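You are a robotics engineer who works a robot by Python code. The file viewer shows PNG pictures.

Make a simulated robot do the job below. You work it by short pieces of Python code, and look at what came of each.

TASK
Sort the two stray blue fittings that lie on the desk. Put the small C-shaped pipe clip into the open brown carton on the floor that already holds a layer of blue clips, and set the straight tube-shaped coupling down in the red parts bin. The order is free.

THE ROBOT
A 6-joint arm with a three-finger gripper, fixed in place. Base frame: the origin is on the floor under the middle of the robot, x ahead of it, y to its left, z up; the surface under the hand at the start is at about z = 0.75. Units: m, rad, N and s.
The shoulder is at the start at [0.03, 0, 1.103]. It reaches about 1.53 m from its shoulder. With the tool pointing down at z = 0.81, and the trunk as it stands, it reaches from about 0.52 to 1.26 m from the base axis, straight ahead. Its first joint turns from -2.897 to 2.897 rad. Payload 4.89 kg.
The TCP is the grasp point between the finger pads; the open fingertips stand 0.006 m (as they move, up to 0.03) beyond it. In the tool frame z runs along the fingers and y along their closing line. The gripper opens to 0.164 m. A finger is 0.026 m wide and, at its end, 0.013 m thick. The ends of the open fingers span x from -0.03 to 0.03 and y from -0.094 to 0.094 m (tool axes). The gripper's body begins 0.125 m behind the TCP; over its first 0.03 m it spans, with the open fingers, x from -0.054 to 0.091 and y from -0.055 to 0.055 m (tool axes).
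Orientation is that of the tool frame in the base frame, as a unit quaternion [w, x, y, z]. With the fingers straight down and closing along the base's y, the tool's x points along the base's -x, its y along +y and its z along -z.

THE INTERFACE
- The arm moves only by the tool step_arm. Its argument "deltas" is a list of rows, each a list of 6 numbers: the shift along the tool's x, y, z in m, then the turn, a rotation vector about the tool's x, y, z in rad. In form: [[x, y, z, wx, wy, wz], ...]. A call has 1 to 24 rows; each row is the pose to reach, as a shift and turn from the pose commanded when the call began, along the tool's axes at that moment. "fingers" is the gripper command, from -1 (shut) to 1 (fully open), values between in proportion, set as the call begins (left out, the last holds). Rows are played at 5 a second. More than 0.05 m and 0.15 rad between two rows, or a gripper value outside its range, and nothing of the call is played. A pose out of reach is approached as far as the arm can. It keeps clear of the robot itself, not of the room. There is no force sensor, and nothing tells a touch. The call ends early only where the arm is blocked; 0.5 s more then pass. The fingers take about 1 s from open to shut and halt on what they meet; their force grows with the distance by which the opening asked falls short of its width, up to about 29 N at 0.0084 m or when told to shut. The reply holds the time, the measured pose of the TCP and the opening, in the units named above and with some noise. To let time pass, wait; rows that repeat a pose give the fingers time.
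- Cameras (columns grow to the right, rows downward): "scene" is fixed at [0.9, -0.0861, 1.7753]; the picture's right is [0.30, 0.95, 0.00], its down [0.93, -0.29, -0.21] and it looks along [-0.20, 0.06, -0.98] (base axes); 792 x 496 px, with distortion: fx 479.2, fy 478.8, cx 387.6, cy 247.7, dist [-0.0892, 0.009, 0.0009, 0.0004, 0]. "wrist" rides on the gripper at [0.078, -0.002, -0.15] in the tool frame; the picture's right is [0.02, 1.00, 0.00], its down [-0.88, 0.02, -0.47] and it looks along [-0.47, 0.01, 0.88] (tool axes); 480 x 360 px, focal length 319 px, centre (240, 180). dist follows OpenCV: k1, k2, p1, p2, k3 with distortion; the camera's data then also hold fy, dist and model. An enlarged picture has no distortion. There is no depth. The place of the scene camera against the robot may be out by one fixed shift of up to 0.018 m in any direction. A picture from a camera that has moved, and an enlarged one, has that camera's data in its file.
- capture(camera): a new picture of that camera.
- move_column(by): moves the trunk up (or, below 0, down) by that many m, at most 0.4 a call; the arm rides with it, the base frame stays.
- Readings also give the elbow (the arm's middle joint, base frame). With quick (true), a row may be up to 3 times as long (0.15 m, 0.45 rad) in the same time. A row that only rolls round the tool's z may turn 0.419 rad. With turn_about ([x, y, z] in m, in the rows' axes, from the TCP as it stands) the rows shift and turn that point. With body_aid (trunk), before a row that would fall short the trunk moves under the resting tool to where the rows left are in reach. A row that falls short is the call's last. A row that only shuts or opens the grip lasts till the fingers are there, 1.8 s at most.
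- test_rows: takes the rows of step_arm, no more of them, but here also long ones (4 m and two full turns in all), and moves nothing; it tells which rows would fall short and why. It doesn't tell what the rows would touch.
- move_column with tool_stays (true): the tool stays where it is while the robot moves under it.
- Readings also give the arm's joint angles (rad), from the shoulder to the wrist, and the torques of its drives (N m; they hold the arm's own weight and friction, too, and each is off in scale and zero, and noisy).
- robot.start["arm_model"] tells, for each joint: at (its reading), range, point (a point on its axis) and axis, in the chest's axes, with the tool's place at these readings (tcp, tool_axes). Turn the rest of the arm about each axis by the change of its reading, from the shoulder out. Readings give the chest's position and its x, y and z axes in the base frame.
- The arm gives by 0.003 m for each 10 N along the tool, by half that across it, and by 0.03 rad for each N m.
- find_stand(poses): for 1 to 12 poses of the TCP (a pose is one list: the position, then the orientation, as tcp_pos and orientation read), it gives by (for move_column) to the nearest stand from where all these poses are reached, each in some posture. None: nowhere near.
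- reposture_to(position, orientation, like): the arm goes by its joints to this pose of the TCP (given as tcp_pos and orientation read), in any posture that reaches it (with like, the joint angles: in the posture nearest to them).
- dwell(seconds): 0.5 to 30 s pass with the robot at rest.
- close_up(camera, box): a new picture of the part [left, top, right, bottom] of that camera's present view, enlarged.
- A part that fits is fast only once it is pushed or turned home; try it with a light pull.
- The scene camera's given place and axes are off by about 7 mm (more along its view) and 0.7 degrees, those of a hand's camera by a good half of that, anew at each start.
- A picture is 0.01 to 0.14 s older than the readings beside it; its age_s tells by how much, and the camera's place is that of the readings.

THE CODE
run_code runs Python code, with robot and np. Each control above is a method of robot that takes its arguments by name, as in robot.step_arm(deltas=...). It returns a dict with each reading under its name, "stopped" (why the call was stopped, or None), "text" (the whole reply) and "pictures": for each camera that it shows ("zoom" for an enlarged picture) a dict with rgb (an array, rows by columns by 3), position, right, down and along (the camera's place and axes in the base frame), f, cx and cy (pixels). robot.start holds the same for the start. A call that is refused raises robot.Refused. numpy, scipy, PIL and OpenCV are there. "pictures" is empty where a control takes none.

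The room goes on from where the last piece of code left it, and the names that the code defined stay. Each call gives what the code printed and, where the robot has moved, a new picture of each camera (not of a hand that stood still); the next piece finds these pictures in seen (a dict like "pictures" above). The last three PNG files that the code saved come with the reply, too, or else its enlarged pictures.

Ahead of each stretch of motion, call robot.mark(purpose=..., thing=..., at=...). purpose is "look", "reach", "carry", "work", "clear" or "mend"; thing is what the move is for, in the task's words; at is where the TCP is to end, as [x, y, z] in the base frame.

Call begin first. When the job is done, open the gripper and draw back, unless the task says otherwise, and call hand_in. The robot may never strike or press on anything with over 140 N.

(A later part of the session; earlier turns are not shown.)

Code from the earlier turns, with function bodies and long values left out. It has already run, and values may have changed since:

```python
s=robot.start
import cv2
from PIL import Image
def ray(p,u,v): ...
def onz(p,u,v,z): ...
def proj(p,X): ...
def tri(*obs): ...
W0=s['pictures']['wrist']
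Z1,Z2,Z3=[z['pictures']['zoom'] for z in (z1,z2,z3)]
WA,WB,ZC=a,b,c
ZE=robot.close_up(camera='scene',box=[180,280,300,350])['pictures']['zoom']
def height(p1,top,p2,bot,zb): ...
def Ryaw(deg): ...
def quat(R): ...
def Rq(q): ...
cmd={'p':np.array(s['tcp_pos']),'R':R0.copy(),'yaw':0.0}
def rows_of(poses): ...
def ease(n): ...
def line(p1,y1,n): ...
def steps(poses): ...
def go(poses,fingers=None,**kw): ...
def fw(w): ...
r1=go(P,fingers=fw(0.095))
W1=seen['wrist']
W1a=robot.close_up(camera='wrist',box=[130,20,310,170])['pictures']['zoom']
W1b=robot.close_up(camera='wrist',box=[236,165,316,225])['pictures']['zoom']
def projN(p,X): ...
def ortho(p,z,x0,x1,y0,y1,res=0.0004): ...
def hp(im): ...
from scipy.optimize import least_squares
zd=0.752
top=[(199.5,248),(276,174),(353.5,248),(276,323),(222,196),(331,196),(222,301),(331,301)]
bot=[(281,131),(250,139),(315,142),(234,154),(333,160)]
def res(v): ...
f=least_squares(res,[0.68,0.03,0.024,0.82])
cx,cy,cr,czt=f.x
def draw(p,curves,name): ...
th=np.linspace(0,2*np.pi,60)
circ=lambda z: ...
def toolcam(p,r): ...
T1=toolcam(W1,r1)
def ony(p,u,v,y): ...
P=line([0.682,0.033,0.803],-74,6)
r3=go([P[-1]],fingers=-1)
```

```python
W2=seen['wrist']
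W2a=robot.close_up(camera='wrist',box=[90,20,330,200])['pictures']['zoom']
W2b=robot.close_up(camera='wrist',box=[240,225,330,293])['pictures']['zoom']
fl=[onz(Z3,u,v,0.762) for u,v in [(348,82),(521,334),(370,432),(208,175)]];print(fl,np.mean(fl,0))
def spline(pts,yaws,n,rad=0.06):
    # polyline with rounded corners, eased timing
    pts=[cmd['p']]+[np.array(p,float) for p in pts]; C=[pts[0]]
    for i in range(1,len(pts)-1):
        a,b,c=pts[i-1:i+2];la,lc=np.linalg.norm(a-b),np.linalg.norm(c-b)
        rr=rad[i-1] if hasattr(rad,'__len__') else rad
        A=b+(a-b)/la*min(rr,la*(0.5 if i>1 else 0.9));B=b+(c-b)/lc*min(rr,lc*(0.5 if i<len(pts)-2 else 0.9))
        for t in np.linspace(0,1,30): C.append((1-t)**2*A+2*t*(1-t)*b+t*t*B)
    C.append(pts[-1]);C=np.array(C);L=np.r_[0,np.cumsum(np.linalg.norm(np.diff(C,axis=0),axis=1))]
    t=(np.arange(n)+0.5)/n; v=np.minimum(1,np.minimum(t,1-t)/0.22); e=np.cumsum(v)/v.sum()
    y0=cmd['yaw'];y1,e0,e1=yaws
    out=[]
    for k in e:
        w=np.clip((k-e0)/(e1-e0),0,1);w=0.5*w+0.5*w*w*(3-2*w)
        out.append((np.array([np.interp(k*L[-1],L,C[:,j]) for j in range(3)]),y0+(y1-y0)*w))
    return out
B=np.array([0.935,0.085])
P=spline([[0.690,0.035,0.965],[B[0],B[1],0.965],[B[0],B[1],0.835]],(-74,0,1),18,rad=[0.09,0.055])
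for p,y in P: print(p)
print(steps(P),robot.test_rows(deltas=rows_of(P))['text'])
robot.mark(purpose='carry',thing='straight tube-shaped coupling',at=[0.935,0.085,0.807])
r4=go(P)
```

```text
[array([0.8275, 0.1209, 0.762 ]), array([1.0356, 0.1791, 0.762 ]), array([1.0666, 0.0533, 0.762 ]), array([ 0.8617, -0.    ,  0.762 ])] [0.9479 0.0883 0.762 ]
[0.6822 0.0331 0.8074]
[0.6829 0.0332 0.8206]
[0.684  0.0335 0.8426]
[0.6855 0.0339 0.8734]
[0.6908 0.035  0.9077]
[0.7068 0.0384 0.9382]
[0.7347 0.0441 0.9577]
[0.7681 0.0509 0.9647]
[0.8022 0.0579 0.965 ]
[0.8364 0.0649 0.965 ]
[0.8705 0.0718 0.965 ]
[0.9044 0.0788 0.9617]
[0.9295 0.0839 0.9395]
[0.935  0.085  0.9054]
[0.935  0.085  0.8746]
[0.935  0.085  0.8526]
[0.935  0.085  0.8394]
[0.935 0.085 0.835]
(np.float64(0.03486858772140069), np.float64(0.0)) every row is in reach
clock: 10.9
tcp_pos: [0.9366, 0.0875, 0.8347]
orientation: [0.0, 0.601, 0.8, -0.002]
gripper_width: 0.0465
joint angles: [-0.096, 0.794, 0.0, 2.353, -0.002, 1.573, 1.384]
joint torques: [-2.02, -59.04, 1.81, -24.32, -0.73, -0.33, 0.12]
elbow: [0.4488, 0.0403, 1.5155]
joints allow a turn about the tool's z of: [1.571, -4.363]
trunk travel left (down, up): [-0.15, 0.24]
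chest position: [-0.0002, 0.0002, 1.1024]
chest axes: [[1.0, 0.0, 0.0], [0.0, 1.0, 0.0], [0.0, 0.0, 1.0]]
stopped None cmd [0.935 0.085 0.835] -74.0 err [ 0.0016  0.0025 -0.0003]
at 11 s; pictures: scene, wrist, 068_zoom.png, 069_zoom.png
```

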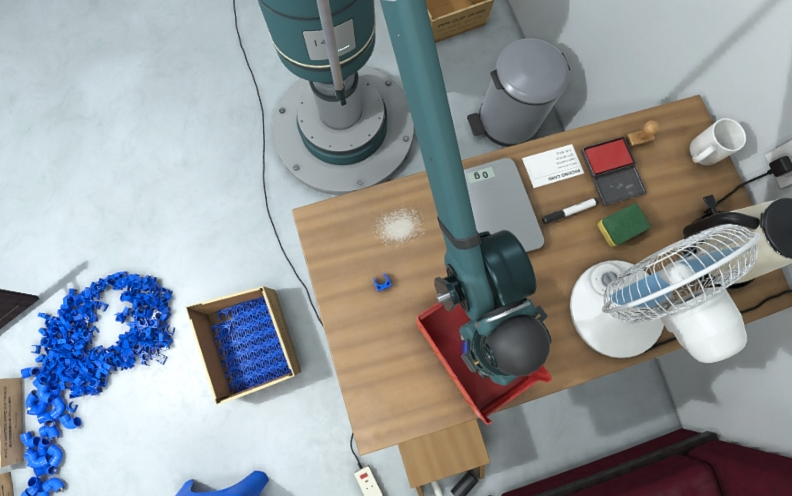

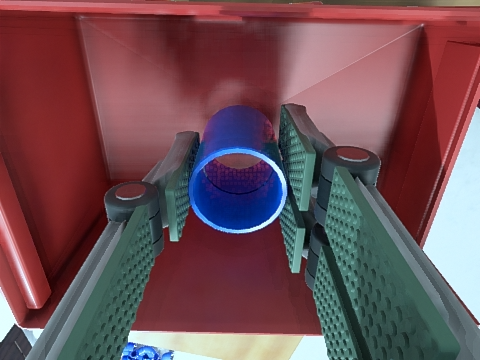

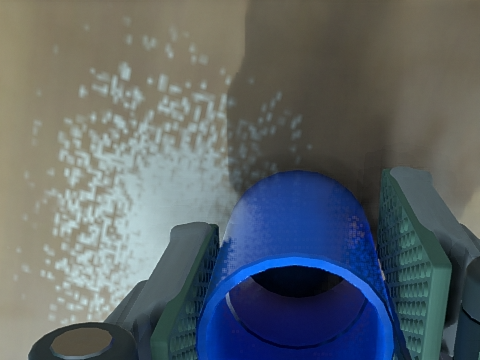

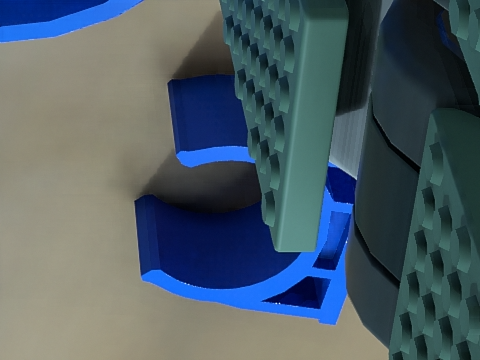

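```python
W3=seen['wrist']
W3a=robot.close_up(camera='wrist',box=[50,0,170,90])['pictures']['zoom']
W3b=robot.close_up(camera='wrist',box=[350,0,470,90])['pictures']['zoom']
for z in (0.75,0.755,0.76,0.765):
    a=[onz(W3,u,v,z) for u,v in [(78,15),(422,25),(109,180)]]
    b=[onz(Z3,u,v,z) for u,v in [(348,82),(521,334),(208,175)]]
    print(z,a,np.linalg.norm(a[0]-a[1]),np.linalg.norm(a[0]-a[2]),'scene',np.linalg.norm(b[0]-b[1]),np.linalg.norm(b[0]-b[2]))
print(tri((WB,246,243),(W3,385,180)))
# desk height again from wrist views 1 and 2
for z in (0.745,0.75,0.755,0.76):
    o1=ortho(W2a,z,0.59,0.72,-0.02,0.10,0.0002); T=cv2.GaussianBlur(o1[...,2].astype(np.float32),(0,0),2)-cv2.GaussianBlur(o1[...,2].astype(np.float32),(0,0),12)
    T=T[110:270,120:440]
    out=[]
    for p in (W1a,WA):
        o=ortho(p,z,0.59,0.72,-0.02,0.10,0.0002)[...,2].astype(np.float32);o=cv2.GaussianBlur(o,(0,0),2)-cv2.GaussianBlur(o,(0,0),12)
        m=cv2.matchTemplate(o,T,cv2.TM_CCOEFF_NORMED);_,mx,_,l=cv2.minMaxLoc(m)
        out.append((round(mx,3),round((l[1]-110)*0.0002,4),round((l[0]-120)*0.0002,4)))
    print(z,out)
```

```text
0.75 [array([0.8131, 0.1267, 0.75  ]), array([1.0326, 0.1895, 0.75  ]), array([0.8467, 0.0075, 0.75  ])] 0.22835817389009777 0.12382083886517176 scene 0.21863903896339737 0.12717982085323942
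0.755 [array([0.8152, 0.1274, 0.755 ]), array([1.0302, 0.1889, 0.755 ]), array([0.8481, 0.0108, 0.755 ])] 0.22353234603950378 0.12120416855948345 scene 0.2175728191303562 0.12655961300747115
0.76 [array([0.8174, 0.1282, 0.76  ]), array([1.0277, 0.1884, 0.76  ]), array([0.8496, 0.014 , 0.76  ])] 0.21870651818891013 0.11858749825379515 scene 0.21650659929731528 0.1259394051617029
0.765 [array([0.8195, 0.129 , 0.765 ]), array([1.0252, 0.1878, 0.765 ]), array([0.851 , 0.0173, 0.765 ])] 0.21388069033831636 0.11597082794810679 scene 0.2154403794642741 0.12531919731593463
(array([1.0528, 0.0768, 0.7711]), [0.0086, 0.0086])
0.745 [(0.877, 0.0008, 0.0016), (0.753, 0.0052, -0.0008)]
0.75 [(0.898, 0.0006, 0.0012), (0.854, 0.003, 0.0006)]
0.755 [(0.91, 0.0002, 0.0006), (0.906, 0.0006, 0.0018)]
0.76 [(0.895, 0.0, 0.0), (0.881, -0.0018, 0.003)]
at 11 s; pictures: 073_zoom.png, 074_zoom.png
```

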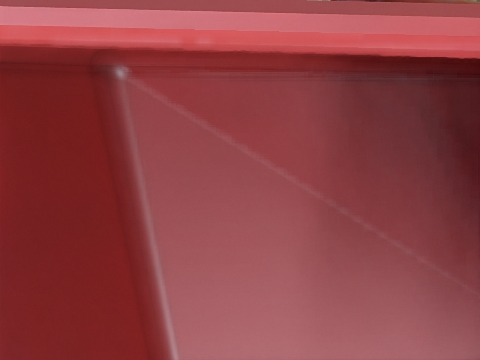

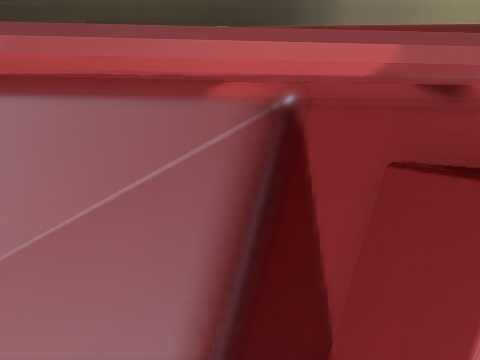

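```python
P=line([0.935,0.085,0.807],-74,5)
r5=go(P)
```

```text
clock: 12.1
tcp_pos: [0.9356, 0.0854, 0.8085]
orientation: [0.0, 0.601, 0.8, -0.002]
gripper_width: 0.0465
joint angles: [-0.094, 0.827, 0.0, 2.388, -0.002, 1.573, 1.382]
joint torques: [-1.87, -60.37, 1.73, -24.56, -0.7, -0.22, 0.12]
elbow: [0.4625, 0.0389, 1.5035]
joints allow a turn about the tool's z of: [1.571, -4.363]
trunk travel left (down, up): [-0.15, 0.24]
chest position: [-0.0002, 0.0002, 1.1024]
chest axes: [[1.0, 0.0, 0.0], [0.0, 1.0, 0.0], [0.0, 0.0, 1.0]]
stopped None cmd [0.935 0.085 0.807] -74.0 err [0.0006 0.0004 0.0015]
at 12 s; pictures: scene, wrist
```

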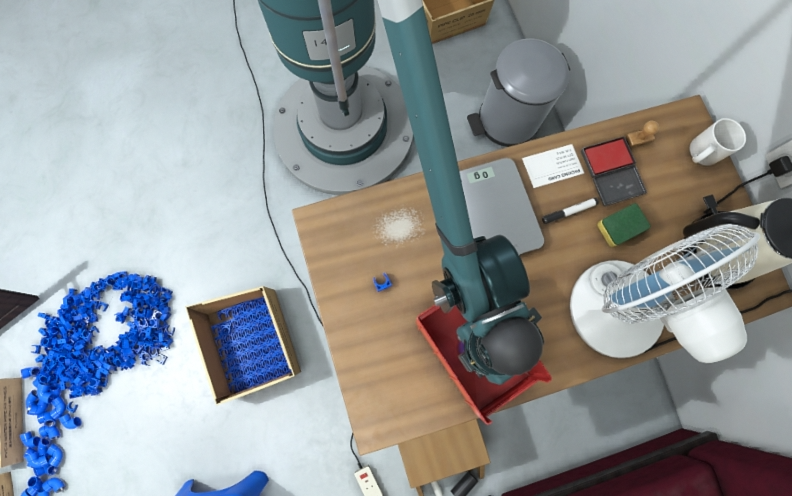

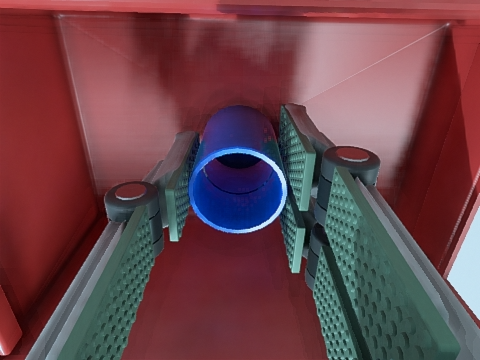

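```python
W4=seen['wrist']
W4a=robot.close_up(camera='wrist',box=[20,0,140,90])['pictures']['zoom']
W4b=robot.close_up(camera='wrist',box=[360,0,480,90])['pictures']['zoom']
W4c=robot.close_up(camera='wrist',box=[160,70,320,190])['pictures']['zoom']
```

```text
at 12 s; pictures: 077_zoom.png, 078_zoom.png, 079_zoom.png
```

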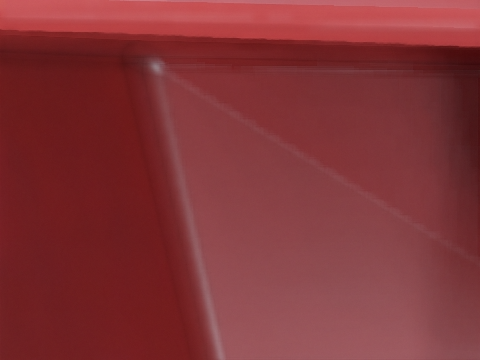

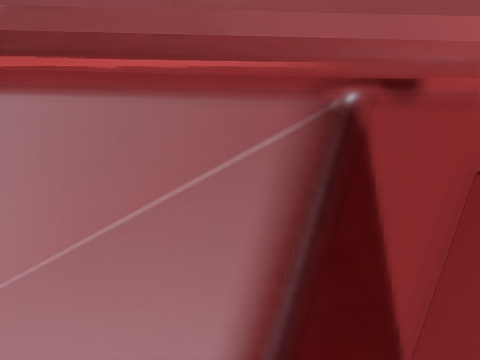

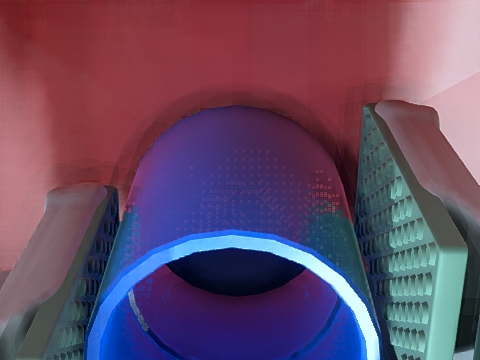

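```python
print(tri((W3a,121,73),(W4a,156,66)),tri((W3b,290,99),(W4b,351,97)))
T0=toolcam(W0,s);T2=toolcam(W2,r3);T2a=toolcam(W2a,r3);T1a=toolcam(W1a,r1);TA=toolcam(WA,s)
def onx(p,u,v,x):
    o,d=ray(p,u,v);return o+d*(x-o[0])/d[0]
print('open',ony(TA,235,167,-0.082),ony(TA,266,300,-0.082),ony(T0,408,119,0.082),ony(T0,396,168,0.082),ony(T0,390,181,0.082),ony(T0,381,221,0.082))
print('94',ony(T1a,85,272,-0.0472))
for x in (0.013,0.0155,0.017): print(x,onx(TA,235,167,x),onx(T1a,85,272,x),onx(T2a,218,224,x))
for x in (0.03,0.032): print(x,onx(T0,408,119,x),onx(T1,327,107,x),onx(T2a,383,168,x))
robot.mark(purpose='clear',thing='straight tube-shaped coupling',at=[0.935,0.085,0.93])
r6=go([(cmd['p'],cmd['yaw'])],fingers=fw(0.075))
P=spline([[0.935,0.085,0.945],[0.750,-0.051,0.945],[0.750,-0.051,0.83]],(-82.3,0.25,0.9),16,rad=[0.06,0.07])
for p,y in P: print(p,round(y,1))
print(steps(P),robot.test_rows(deltas=rows_of(P))['text'])
```

```text
(array([0.8247, 0.1293, 0.7739]), [0.0004, 0.0004]) (array([1.0422, 0.1921, 0.7312]), [0.0003, 0.0003])
open [ 0.0131 -0.082   0.002 ] [-0.0133 -0.082   0.0019] [ 0.0321  0.082  -0.0025] [ 0.0066  0.082  -0.004 ] [-0.0022  0.082  -0.0018] [-0.0268  0.082  -0.0039]
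94 [ 0.0166 -0.0472  0.0172]
0.013 [ 0.013  -0.0821  0.0021] [ 0.013  -0.0498  0.027 ] [ 0.013  -0.0245  0.0291]
0.0155 [ 0.0155 -0.0789 -0.0039] [ 0.0155 -0.048   0.0202] [ 0.0155 -0.0236  0.0222]
0.017 [ 0.017  -0.077  -0.0075] [ 0.017  -0.0469  0.0161] [ 0.017  -0.0231  0.018 ]
0.03 [0.03   0.0858 0.0044] [0.03   0.049  0.0299] [0.03   0.0232 0.0317]
0.032 [ 0.032   0.0822 -0.0022] [0.032  0.0469 0.0225] [0.032  0.0222 0.024 ]
clock: 13.1
tcp_pos: [0.9357, 0.0853, 0.8087]
orientation: [0.0, 0.601, 0.8, -0.002]
gripper_width: 0.0746
joint angles: [-0.094, 0.827, 0.0, 2.388, -0.002, 1.573, 1.382]
joint torques: [-1.84, -59.17, 2.26, -23.23, -0.47, -0.19, 0.14]
elbow: [0.4625, 0.0389, 1.5035]
joints allow a turn about the tool's z of: [1.571, -4.363]
trunk travel left (down, up): [-0.15, 0.24]
chest position: [-0.0002, 0.0002, 1.1024]
chest axes: [[1.0, 0.0, 0.0], [0.0, 1.0, 0.0], [0.0, 0.0, 1.0]]
stopped None cmd [0.935 0.085 0.807] -74.0 err [0.0007 0.0003 0.0017]
[0.935  0.085  0.8119] -74.0
[0.935  0.085  0.8266] -74.0
[0.935  0.085  0.8512] -74.0
[0.935  0.085  0.8856] -74.0
[0.9293 0.0808 0.9191] -74.1
[0.9086 0.0656 0.9409] -74.8
[0.8811 0.0454 0.945 ] -75.8
[0.8533 0.0249 0.945 ] -77.0
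[0.8254 0.0045 0.945 ] -78.2
[ 0.7976 -0.016   0.9445] -79.5
[ 0.7712 -0.0354  0.9345] -80.6
[ 0.7542 -0.0479  0.908 ] -81.6
[ 0.75   -0.051   0.8742] -82.3
[ 0.75   -0.051   0.8496] -82.3
[ 0.75   -0.051   0.8349] -82.3
[ 0.75  -0.051  0.83 ] -82.3
(np.float64(0.034562642095936964), np.float64(0.021983173196286288)) every row is in reach
at 13 s; pictures: scene, wrist
```

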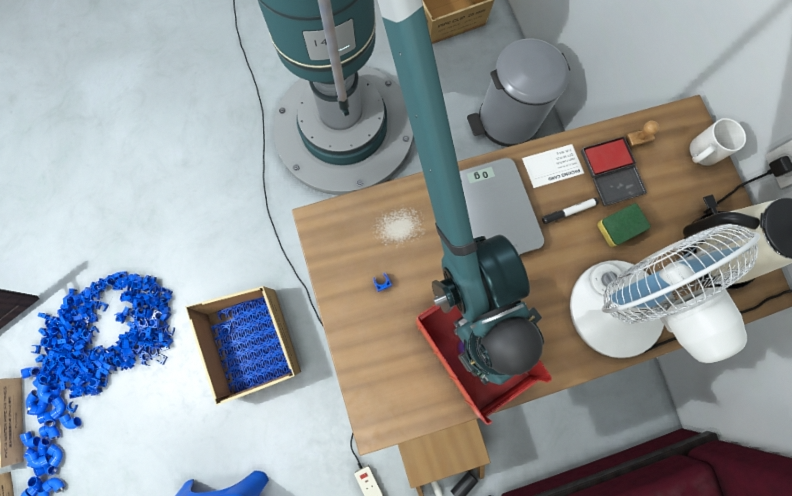

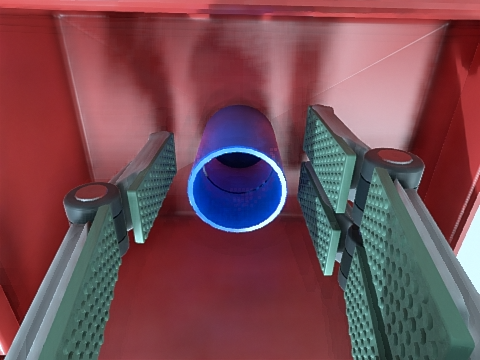

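```python
robot.mark(purpose='reach',thing='small C-shaped pipe clip',at=[0.750,-0.051,0.782])
r7=go(P)
W5=seen['wrist'];S5=seen['scene']
W5a=robot.close_up(camera='wrist',box=[150,50,330,185])['pictures']['zoom']
S5a=robot.close_up(camera='scene',box=[400,260,570,430])['pictures']['zoom']
```

```text
clock: 16.8
tcp_pos: [0.751, -0.0503, 0.8307]
orientation: [0.001, 0.657, 0.754, 0.0]
gripper_width: 0.0746
joint angles: [0.072, 0.6, 0.0, 2.588, 0.0, 1.569, 1.361]
joint torques: [-1.76, -46.73, 1.69, -19.92, -0.55, -0.35, 0.12]
elbow: [0.3624, -0.0227, 1.5908]
joints allow a turn about the tool's z of: [1.571, -4.363]
trunk travel left (down, up): [-0.15, 0.24]
chest position: [-0.0003, 0.0002, 1.1024]
chest axes: [[1.0, 0.0, 0.0001], [0.0, 1.0, 0.0], [-0.0001, 0.0, 1.0]]
stopped None cmd [ 0.75  -0.051  0.83 ] -82.3 err [0.001  0.0007 0.0007]
at 17 s; pictures: scene, wrist, 084_zoom.png, 085_zoom.png
```

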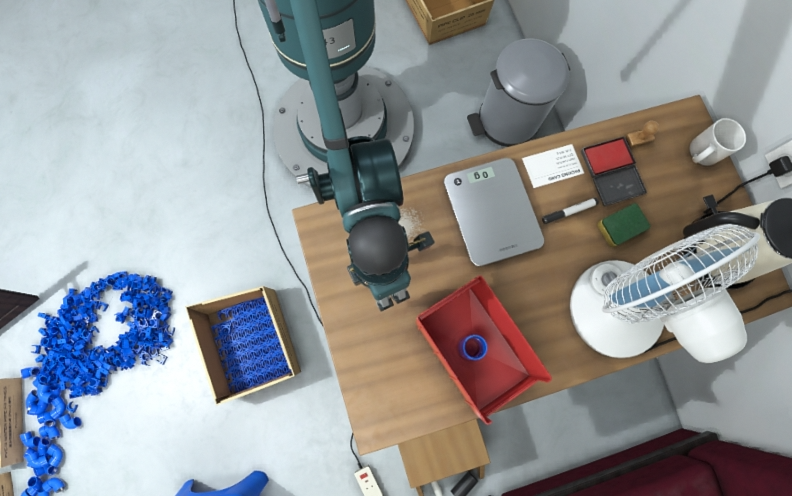

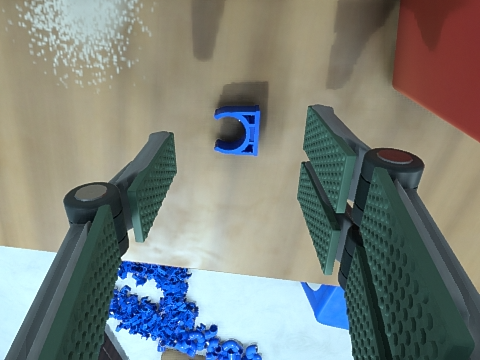

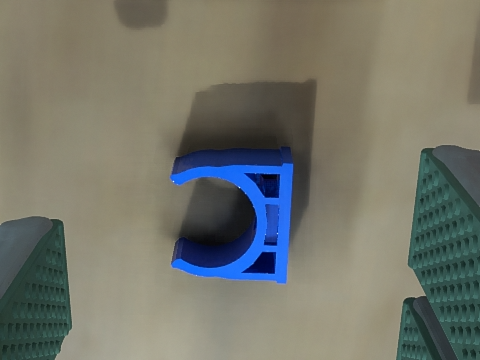

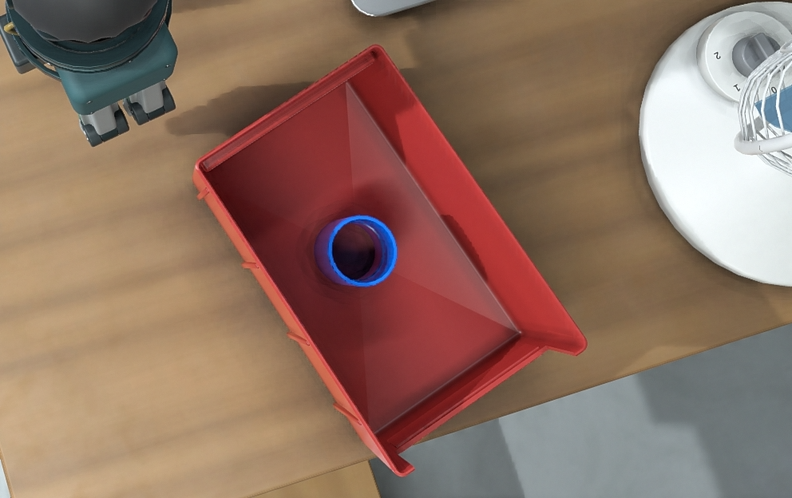

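```python
W5b=robot.close_up(camera='wrist',box=[198,98,278,162])['pictures']['zoom']
W5c=robot.close_up(camera='wrist',box=[0,0,160,100])['pictures']['zoom']
for a,b in [((293.5,165),(347,149)),((286,283.5),(301,307)),((171,177),(163,143)),((171,263),(135,259)),((290,147),(334,104))]:
    print(tri((W5a,*a),(W1b,*b)))
print(tri((W5a,171,177),(W2b,177,153)),tri((W5a,171,263),(W2b,141,276)),tri((W5a,286,283.5),(W2b,335,325)))
def hp2(im):
    g=im[...,2].astype(np.float32); return cv2.GaussianBlur(g,(0,0),2)-cv2.GaussianBlur(g,(0,0),12)
for z in (0.745,0.75,0.755,0.76):
    T=hp2(ortho(W5c,z,0.59,0.72,-0.04,0.08,0.0002))[100:270,100:330]
    out=[]
    for p in (W1a,WA,W2a):
        m=cv2.matchTemplate(hp2(ortho(p,z,0.59,0.72,-0.04,0.08,0.0002)),T,cv2.TM_CCOEFF_NORMED);_,mx,_,l=cv2.minMaxLoc(m)
        out.append((round(mx,3),round((l[1]-100)*0.0002,4),round((l[0]-100)*0.0002,4)))
    print(z,out)
T5a=toolcam(W5a,r7);T5=toolcam(W5,r7)
print('tips',ony(T5a,63,221,-0.0373),ony(T5a,72,327,-0.0373),ony(T5a,422,150,0.0373),ony(T5a,408,264,0.0373),ony(T5a,403,300,0.0373),ony(T5,297,197,0.0373))
print('clip in tool',[onz(T5a,u,v,0.8307-0.771) for u,v in [(293.5,165),(286,283.5),(171,177),(171,263)]])
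```

```text
(array([ 0.7621, -0.0309,  0.7711]), [0.0002, 0.0002])
(array([ 0.7661, -0.0626,  0.7723]), [0.0002, 0.0002])
(array([ 0.7321, -0.0388,  0.7717]), [0.0001, 0.0001])
(array([ 0.7349, -0.0616,  0.7726]), [0.0001, 0.0001])
(array([ 0.7619, -0.0304,  0.7561]), [0.0002, 0.0002])
(array([ 0.7318, -0.039 ,  0.7716]), [0.0003, 0.0003]) (array([ 0.7346, -0.062 ,  0.7724]), [0.0003, 0.0003]) (array([ 0.7659, -0.063 ,  0.7721]), [0.0002, 0.0002])
0.745 [(0.512, 0.0044, -0.0024), (0.461, 0.0086, -0.004), (0.318, 0.0648, 0.0106)]
0.75 [(0.521, 0.0024, -0.0012), (0.493, 0.0048, -0.0012), (0.336, 0.0618, 0.0124)]
0.755 [(0.533, 0.0006, 0.0), (0.52, 0.0008, 0.0014), (0.312, 0.0592, 0.0142)]
0.76 [(0.555, -0.0014, 0.0012), (0.543, -0.0032, 0.0042), (0.315, -0.0014, 0.0014)]
tips [ 0.0157 -0.0373  0.0206] [-0.0097 -0.0373  0.0212] [0.0317 0.0373 0.0237] [0.0065 0.0373 0.0234] [-0.0025  0.0373  0.0239] [ 0.4706  0.0373 -0.6286]
clip in tool [array([0.0176, 0.0135, 0.0597]), array([-0.0149,  0.0132,  0.0597]), array([ 0.0138, -0.0174,  0.0597]), array([-0.0096, -0.0177,  0.0597])]
at 17 s; pictures: 087_zoom.png, 088_zoom.png
```

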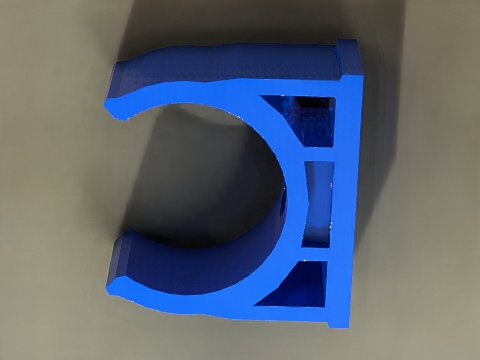

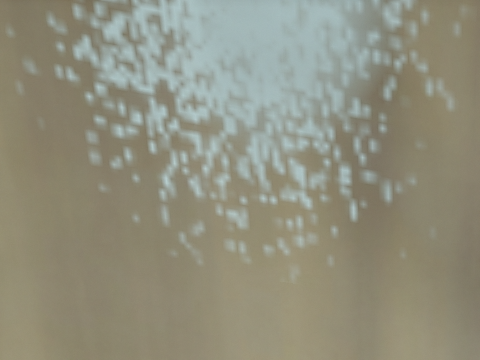

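```python
robot.mark(purpose='reach',thing='small C-shaped pipe clip',at=[0.749,-0.052,0.783])
P=line([0.749,-0.0518,0.783],-82.3,5)
r8=go(P,fingers=fw(0.056))
r9=go([P[-1]],fingers=-1)
W6a=robot.close_up(camera='wrist',box=[160,90,320,210])['pictures']['zoom']
```

```text
clock: 18.2
tcp_pos: [0.7494, -0.0522, 0.7832]
orientation: [0.001, 0.657, 0.754, 0.0]
gripper_width: 0.0554
joint angles: [0.072, 0.672, 0.0, 2.663, 0.0, 1.569, 1.361]
joint torques: [-0.9, -47.68, 1.58, -17.64, -0.76, -0.3, 0.11]
elbow: [0.3965, -0.0252, 1.5667]
joints allow a turn about the tool's z of: [1.571, -4.363]
trunk travel left (down, up): [-0.15, 0.24]
chest position: [-0.0002, 0.0002, 1.1024]
chest axes: [[1.0, 0.0, 0.0], [0.0, 1.0, 0.0], [0.0, 0.0, 1.0]]
stopped None cmd [ 0.749  -0.0518  0.783 ] -82.3 err [ 0.0004 -0.0004  0.0002]
clock: 19.4
tcp_pos: [0.7495, -0.0523, 0.7831]
orientation: [0.002, 0.657, 0.754, 0.0]
gripper_width: 0.0309
joint angles: [0.072, 0.672, 0.0, 2.663, 0.0, 1.569, 1.361]
joint torques: [-2.45, -48.51, 1.91, -17.81, -0.65, -0.23, 0.11]
elbow: [0.3965, -0.0252, 1.5667]
joints allow a turn about the tool's z of: [1.571, -4.363]
trunk travel left (down, up): [-0.15, 0.24]
chest position: [-0.0002, 0.0002, 1.1024]
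chest axes: [[1.0, 0.0, 0.0], [0.0, 1.0, 0.0], [0.0, 0.0, 1.0]]
stopped None cmd [ 0.749  -0.0518  0.783 ] -82.3 err [ 0.0005 -0.0005  0.0001]
at 19 s; pictures: scene, wrist, 091_zoom.png
```

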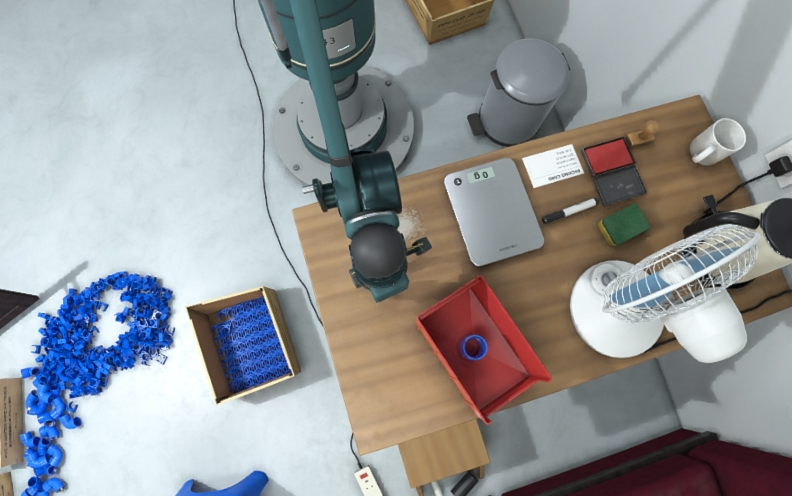

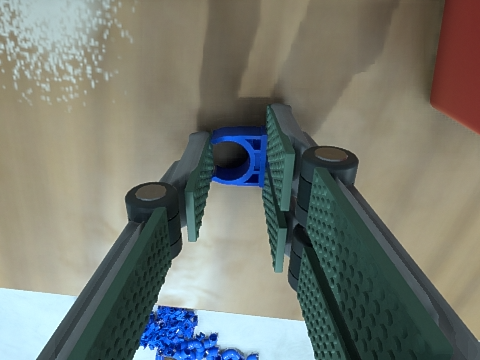

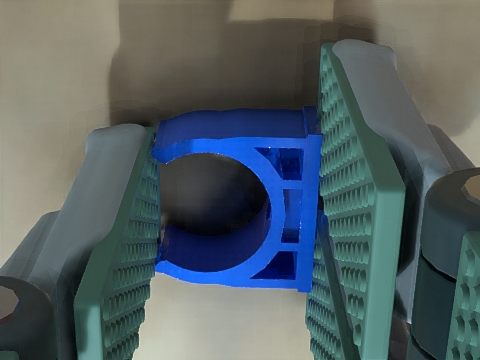

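```python
P=spline([[0.749,-0.056,0.85],[0.70,-0.525,0.85],[0.70,-0.525,0.52]],(-87,0.1,0.7),24,rad=[0.05,0.15])
for p,y in P: print(p,round(y,1))
print(steps(P)); t=robot.test_rows(deltas=rows_of(P))['text'];print(t)
assert 'every row' in t
robot.mark(purpose='carry',thing='small C-shaped pipe clip',at=[0.69,-0.52,0.20])
r10=go(P)
```

```text
[ 0.749  -0.0521  0.787 ] -82.3
[ 0.749  -0.0528  0.799 ] -82.3
[ 0.7488 -0.0562  0.8188] -82.3
[ 0.7472 -0.0722  0.8412] -82.3
[ 0.7437 -0.1065  0.85  ] -82.4
[ 0.7393 -0.1487  0.85  ] -82.7
[ 0.7349 -0.1909  0.85  ] -83.1
[ 0.7305 -0.2331  0.85  ] -83.6
[ 0.7261 -0.2753  0.85  ] -84.1
[ 0.7217 -0.3174  0.85  ] -84.6
[ 0.7173 -0.3596  0.85  ] -85.1
[ 0.7129 -0.4018  0.8487] -85.6
[ 0.7086 -0.4429  0.8399] -86.1
[ 0.7047 -0.4798  0.8197] -86.5
[ 0.7019 -0.5064  0.7872] -86.8
[ 0.7005 -0.5205  0.7474] -87.0
[ 0.7    -0.5249  0.7052] -87.0
[ 0.7    -0.525   0.6628] -87.0
[ 0.7    -0.525   0.6204] -87.0
[ 0.7    -0.525   0.5843] -87.0
[ 0.7    -0.525   0.5561] -87.0
[ 0.7    -0.525   0.5361] -87.0
[ 0.7   -0.525  0.524] -87.0
[ 0.7   -0.525  0.52 ] -87.0
(np.float64(0.04241444165175544), np.float64(0.009083262424929961))
every row is in reach
clock: 24.5
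tcp_pos: [0.7007, -0.5247, 0.5201]
orientation: [0.0, 0.687, 0.727, 0.0]
gripper_width: 0.0309
joint angles: [0.665, 1.185, 0.0, 2.763, 0.0, 1.571, 0.848]
joint torques: [-1.85, -61.2, 1.46, -15.76, -0.51, -0.2, 0.11]
elbow: [0.4622, -0.3379, 1.3248]
joints allow a turn about the tool's z of: [2.094, -3.84]
trunk travel left (down, up): [-0.15, 0.24]
chest position: [0.0, 0.0001, 1.1024]
chest axes: [[1.0, 0.0, -0.0002], [0.0, 1.0, 0.0001], [0.0002, -0.0001, 1.0]]
stopped None cmd [ 0.7   -0.525  0.52 ] -87.0 err [0.0007 0.0003 0.0001]
at 25 s; pictures: scene, wrist
```

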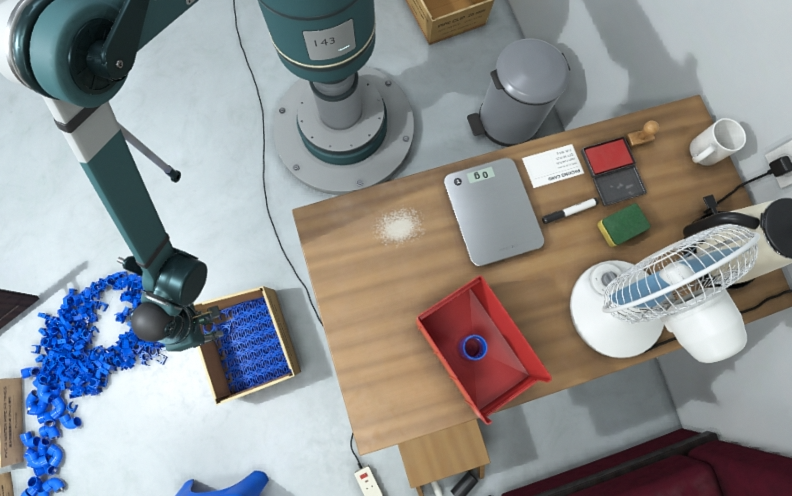

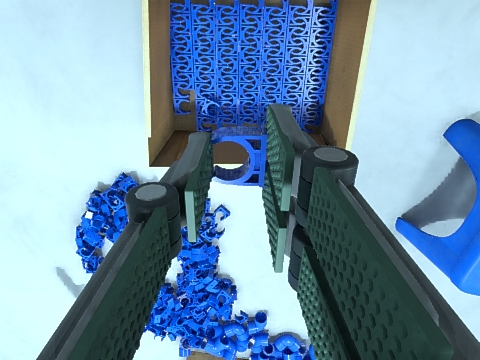

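```python
W7=seen['wrist']
W7a=robot.close_up(camera='wrist',box=[130,0,390,195])['pictures']['zoom']
print('far-left top corner',tri((W7,149,166),(ZE,38,193)))
print('inner bottom corner',tri((W7,174,131),(ZE,191,244)))
print('loose clip',tri((W7,210,107),(ZE,310,338)))
for z in (0.14,0.17,0.2): print(z,[onz(W7,u,v,z) for u,v in [(141,0),(149,166),(377,0),(351,143)]])
robot.mark(purpose='carry',thing='small C-shaped pipe clip',at=[0.69,-0.52,0.20])
r11=robot.move_column(by=-0.15);print(r11['text'])
```

```text
far-left top corner (array([ 0.5591, -0.6963,  0.1796]), [0.0004, 0.0004])
inner bottom corner (array([ 0.6273, -0.5863,  0.2968]), [0.0029, 0.0029])
loose clip (array([ 0.6431, -0.6471, -0.0411]), [0.0007, 0.0007])
0.14 [array([ 0.5507, -0.4476,  0.14  ]), array([ 0.5479, -0.7161,  0.14  ]), array([ 0.8925, -0.4199,  0.14  ]), array([ 0.9092, -0.6414,  0.14  ])]
0.17 [array([ 0.5588, -0.4476,  0.17  ]), array([ 0.5561, -0.701 ,  0.17  ]), array([ 0.8813, -0.4215,  0.17  ]), array([ 0.8971, -0.6304,  0.17  ])]
0.2 [array([ 0.5669, -0.4475,  0.2   ]), array([ 0.5644, -0.6858,  0.2   ]), array([ 0.8701, -0.423 ,  0.2   ]), array([ 0.885 , -0.6195,  0.2   ])]
clock: 26.9
tcp_pos: [0.7013, -0.5238, 0.3717]
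orientation: [0.0, 0.687, 0.727, 0.0]
gripper_width: 0.0309
joint angles: [0.663, 1.185, 0.0, 2.763, -0.002, 1.571, 0.848]
joint torques: [-1.94, -60.99, 2.36, -15.54, -0.59, -0.17, 0.04]
elbow: [0.4612, -0.3388, 1.1762]
trunk travel left (down, up): [0.0, 0.39]
chest position: [-0.0001, 0.0006, 0.9524]
chest axes: [[1.0, 0.0, 0.0], [0.0, 1.0, 0.0], [0.0, 0.0, 1.0]]
at 27 s; pictures: scene, wrist, 096_zoom.png
```

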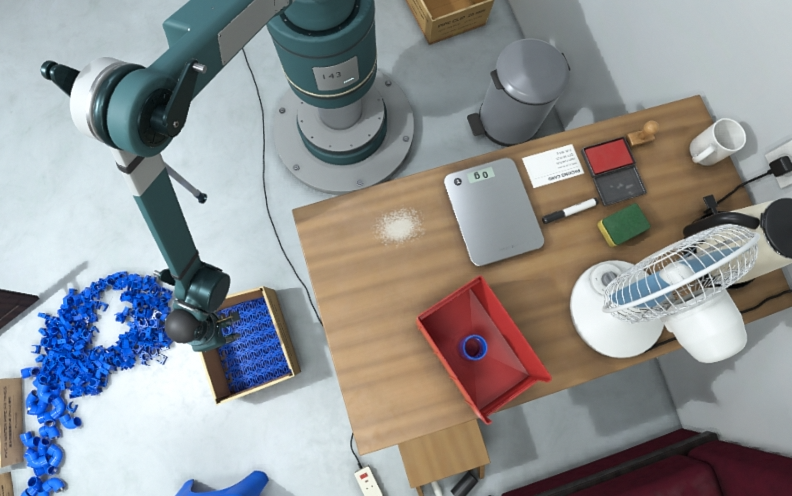

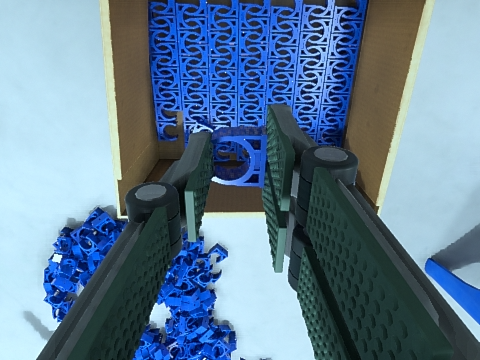

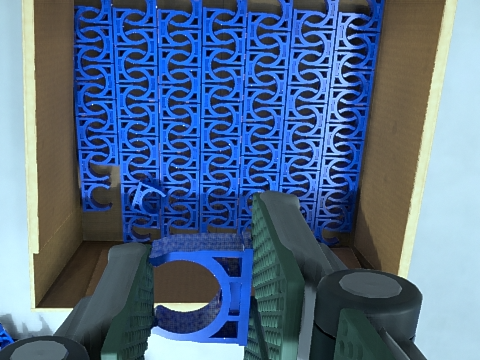

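```python
cmd['p']=cmd['p']+[0,0,-0.15]
W8=seen['wrist']
print('rim corner',tri((W7,149,166),(W8,118,218)))
print('flap end',tri((W7,145,138),(W8,114,180)))
print('clip tip in layer',tri((W7a,84,211),(W8,160,140)), tri((W7a,121,164),(W8,183,110)))
for z in (0.17,0.19): print(z,[onz(W8,u,v,z) for u,v in [(109,0),(118,178),(424,0),(377,205),(240,212)]])
for xy in [(0.70,-0.525),(0.69,-0.52),(0.68,-0.52),(0.67,-0.52),(0.67,-0.51),(0.66,-0.51)]:
    for z in (0.22,0.21,0.20,0.195,0.19,0.185,0.18,0.15):
        t=robot.test_rows(deltas=rows_of([(np.array([xy[0],xy[1],z]),-87)]))['text']
        if 'every row' not in t:
            print(xy,z,t);break
```

```text
rim corner (array([ 0.5614, -0.689 ,  0.1925]), [0.0011, 0.0011])
flap end (array([ 0.5493, -0.6523,  0.1615]), [0.0007, 0.0007])
clip tip in layer (array([ 0.5731, -0.6564,  0.0043]), [0.0005, 0.0005]) (array([ 0.6175, -0.5931,  0.0297]), [0.0011, 0.0011])
0.17 [array([ 0.5685, -0.4485,  0.17  ]), array([ 0.5575, -0.6437,  0.17  ]), array([ 0.8703, -0.4245,  0.17  ]), array([ 0.8912, -0.6571,  0.17  ]), array([ 0.7135, -0.6824,  0.17  ])]
0.19 [array([ 0.5757, -0.4483,  0.19  ]), array([ 0.5653, -0.6325,  0.19  ]), array([ 0.8604, -0.4257,  0.19  ]), array([ 0.8801, -0.6451,  0.19  ]), array([ 0.7124, -0.6689,  0.19  ])]
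(0.7, -0.525) 0.195 would fall short: row 1 (row 1: joint 2 at its end (1 is at the shoulder); short by 0.003 m and 0.0 rad; no clear posture reaches the last pose from here; with body_aid the robot looks for a place from which the rows are in reach)
(0.69, -0.52) 0.19 would fall short: row 1 (row 1: joint 2 at its end (1 is at the shoulder); short by 0.005 m and 0.0 rad; no clear posture reaches the last pose from here; with body_aid the robot looks for a place from which the rows are in reach)
(0.68, -0.52) 0.185 would fall short: row 1 (row 1: joint 2, 3 at its end (1 is at the shoulder); short by 0.008 m and 0.0 rad; no clear posture reaches the last pose from here; with body_aid the robot looks for a place from which the rows are in reach)
(0.67, -0.52) 0.185 would fall short: row 1 (row 1: joint 2, 3 at its end (1 is at the shoulder); short by 0.006 m and 0.0 rad; no clear posture reaches the last pose from here; with body_aid the robot looks for a place from which the rows are in reach)
(0.67, -0.51) 0.185 would fall short: row 1 (row 1: joint 2, 3 at its end (1 is at the shoulder); short by 0.004 m and 0.0 rad; no clear posture reaches the last pose from here; with body_aid the robot looks for a place from which the rows are in reach)
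(0.66, -0.51) 0.185 would fall short: row 1 (row 1: joint 2, 3 at its end (1 is at the shoulder); short by 0.004 m and 0.0 rad; no clear posture reaches the last pose from here; with body_aid the robot looks for a place from which the rows are in reach)
at 27 s; pictures: scene, wrist
```

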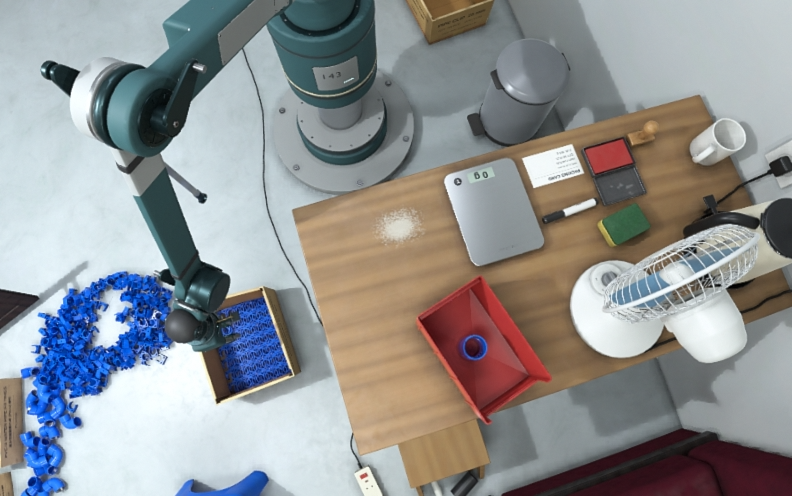

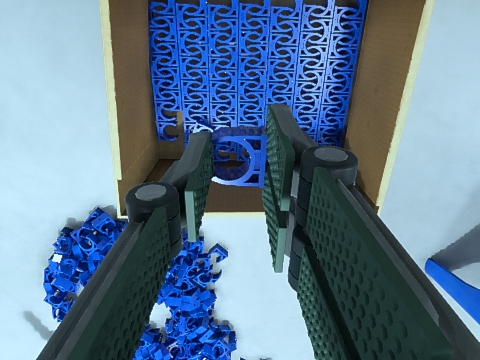

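```python
P=line([0.69,-0.523,0.197],-87,9)
t=robot.test_rows(deltas=rows_of(P))['text'];print(t,steps(P))
assert 'every row' in t
r12=go(P)
```

```text
every row is in reach (np.float64(0.028764524556351926), np.float64(0.0))
clock: 29.2
tcp_pos: [0.6902, -0.5225, 0.1968]
orientation: [0.0, 0.687, 0.727, 0.0]
gripper_width: 0.0309
joint angles: [0.67, 1.457, 0.0, 2.857, -0.002, 1.571, 0.843]
joint torques: [-0.89, -61.62, 1.49, -13.03, -0.43, -0.14, 0.14]
elbow: [0.4952, -0.3645, 1.0192]
joints allow a turn about the tool's z of: [2.094, -3.84]
trunk travel left (down, up): [0.0, 0.39]
chest position: [-0.0001, 0.0006, 0.9523]
chest axes: [[1.0, 0.0, 0.0], [0.0, 1.0, 0.0001], [0.0, -0.0001, 1.0]]
stopped None cmd [ 0.69  -0.523  0.197] -87.0 err [ 0.0002  0.0005 -0.0002]
at 29 s; pictures: scene, wrist
```

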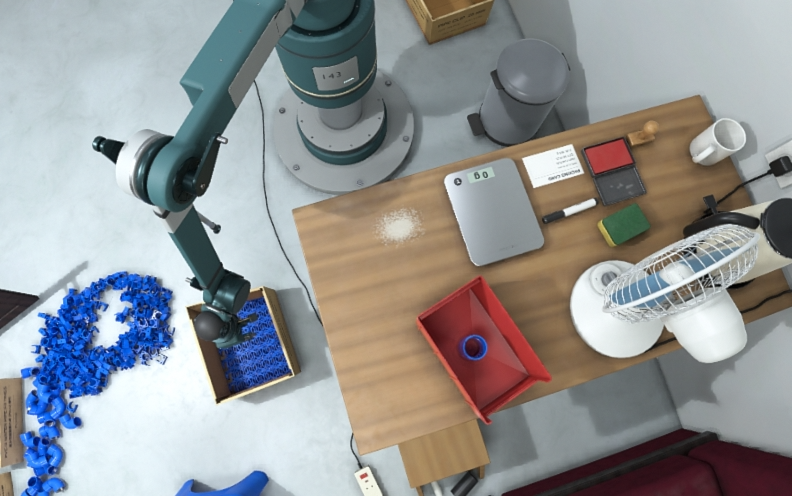

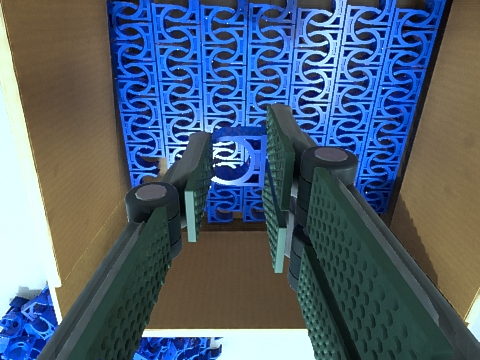

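```python
W9=seen['wrist']
robot.mark(purpose='clear',thing='small C-shaped pipe clip',at=[0.69,-0.523,0.197])
r13=go([(cmd['p'],cmd['yaw'])],fingers=fw(0.07))
W10a=robot.close_up(camera='wrist',box=[130,20,350,185])['pictures']['zoom']
```

```text
clock: 29.9
tcp_pos: [0.6902, -0.5225, 0.1969]
orientation: [0.0, 0.69, 0.724, 0.0]
gripper_width: 0.0705
joint angles: [0.67, 1.457, 0.0, 2.857, 0.0, 1.571, 0.852]
joint torques: [-2.03, -62.03, 1.62, -12.82, -0.38, -0.29, 0.09]
elbow: [0.4952, -0.3645, 1.0192]
joints allow a turn about the tool's z of: [2.094, -3.84]
trunk travel left (down, up): [0.0, 0.39]
chest position: [-0.0001, 0.0006, 0.9523]
chest axes: [[1.0, 0.0, 0.0], [0.0, 1.0, 0.0], [0.0, 0.0, 1.0]]
stopped None cmd [ 0.69  -0.523  0.197] -87.0 err [ 0.0002  0.0005 -0.0001]
at 30 s; pictures: scene, wrist, 137_zoom.png
```

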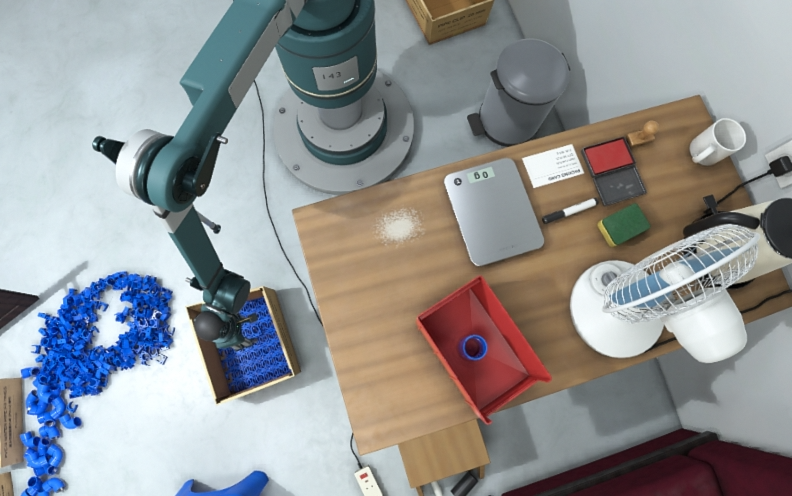

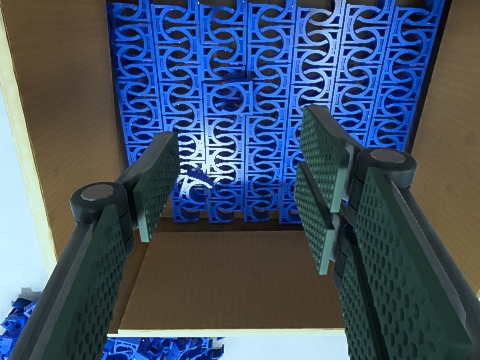

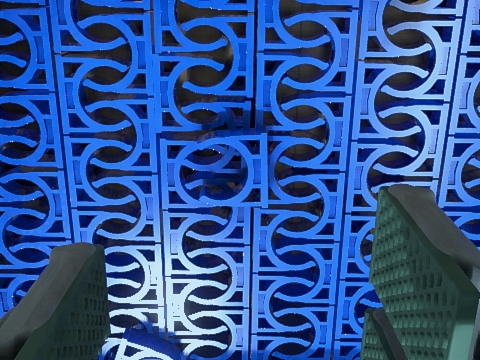

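```python
P=line([0.69,-0.523,0.45],-87,9)
t=robot.test_rows(deltas=rows_of(P))['text'];print(t,steps(P))
robot.mark(purpose='clear',thing='small C-shaped pipe clip',at=[0.69,-0.523,0.45])
r14=go(P,fingers=1)
a=robot.close_up(camera='wrist',box=[140,0,340,150])
b=robot.close_up(camera='scene',box=[170,270,320,420])
c=robot.close_up(camera='scene',box=[400,260,570,430])
```

```text
every row is in reach (np.float64(0.0419931412894376), np.float64(0.0))
clock: 32.2
tcp_pos: [0.6898, -0.5211, 0.4511]
orientation: [0.001, 0.69, 0.724, 0.0]
gripper_width: 0.164
joint angles: [0.667, 1.054, 0.0, 2.717, -0.002, 1.571, 0.855]
joint torques: [-2.14, -59.62, 1.37, -16.26, -0.46, -0.09, -0.02]
elbow: [0.4366, -0.3223, 1.2473]
joints allow a turn about the tool's z of: [2.094, -3.84]
trunk travel left (down, up): [0.0, 0.39]
chest position: [-0.0001, 0.0005, 0.9523]
chest axes: [[1.0, 0.0, 0.0], [0.0, 1.0, 0.0001], [0.0, -0.0001, 1.0]]
stopped None cmd [ 0.69  -0.523  0.45 ] -87.0 err [-0.0002  0.0019  0.0011]
at 32 s; pictures: scene, wrist, 141_zoom.png, 142_zoom.png, 143_zoom.png
```

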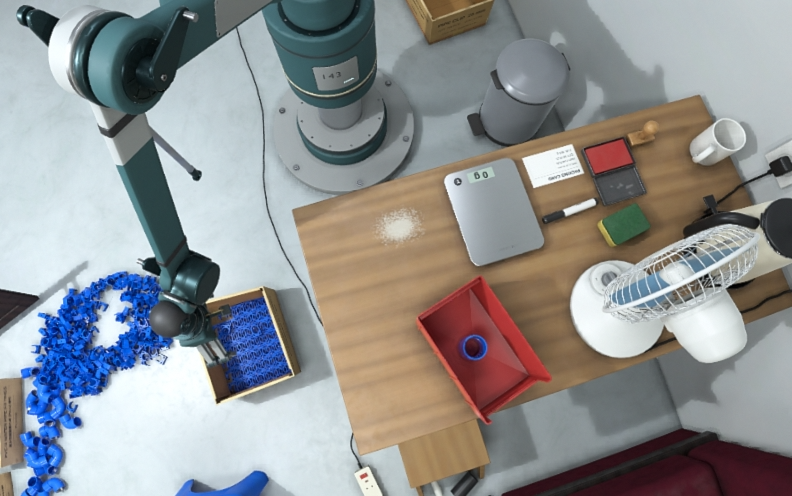

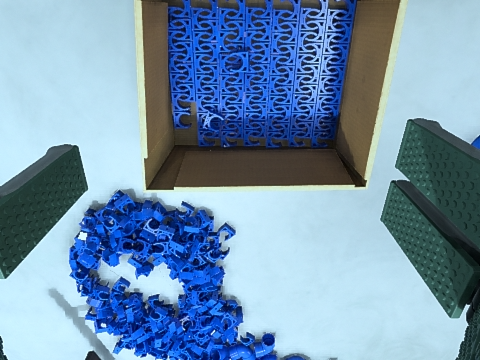

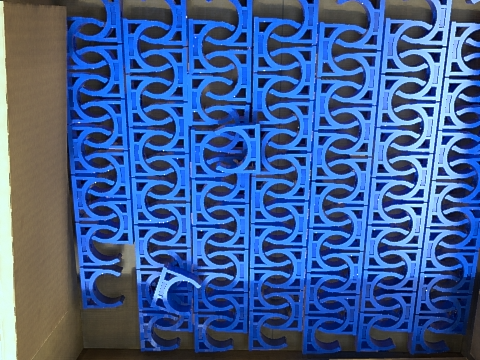

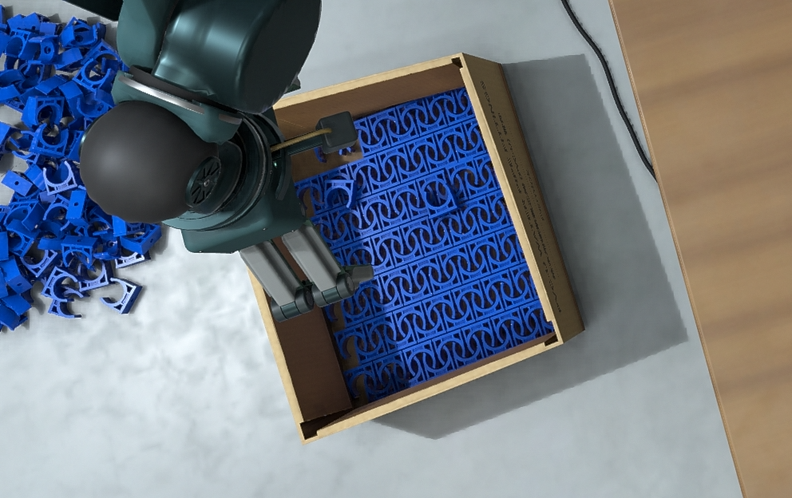

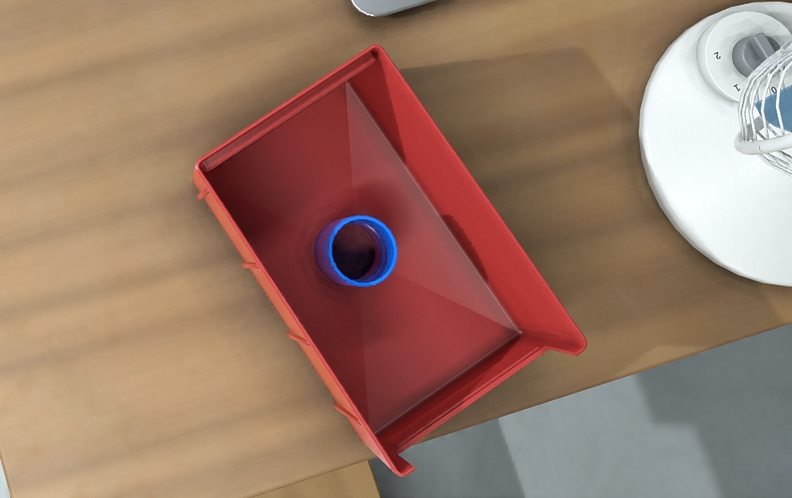

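Request:
hand_in()

```text
Handed in.
```

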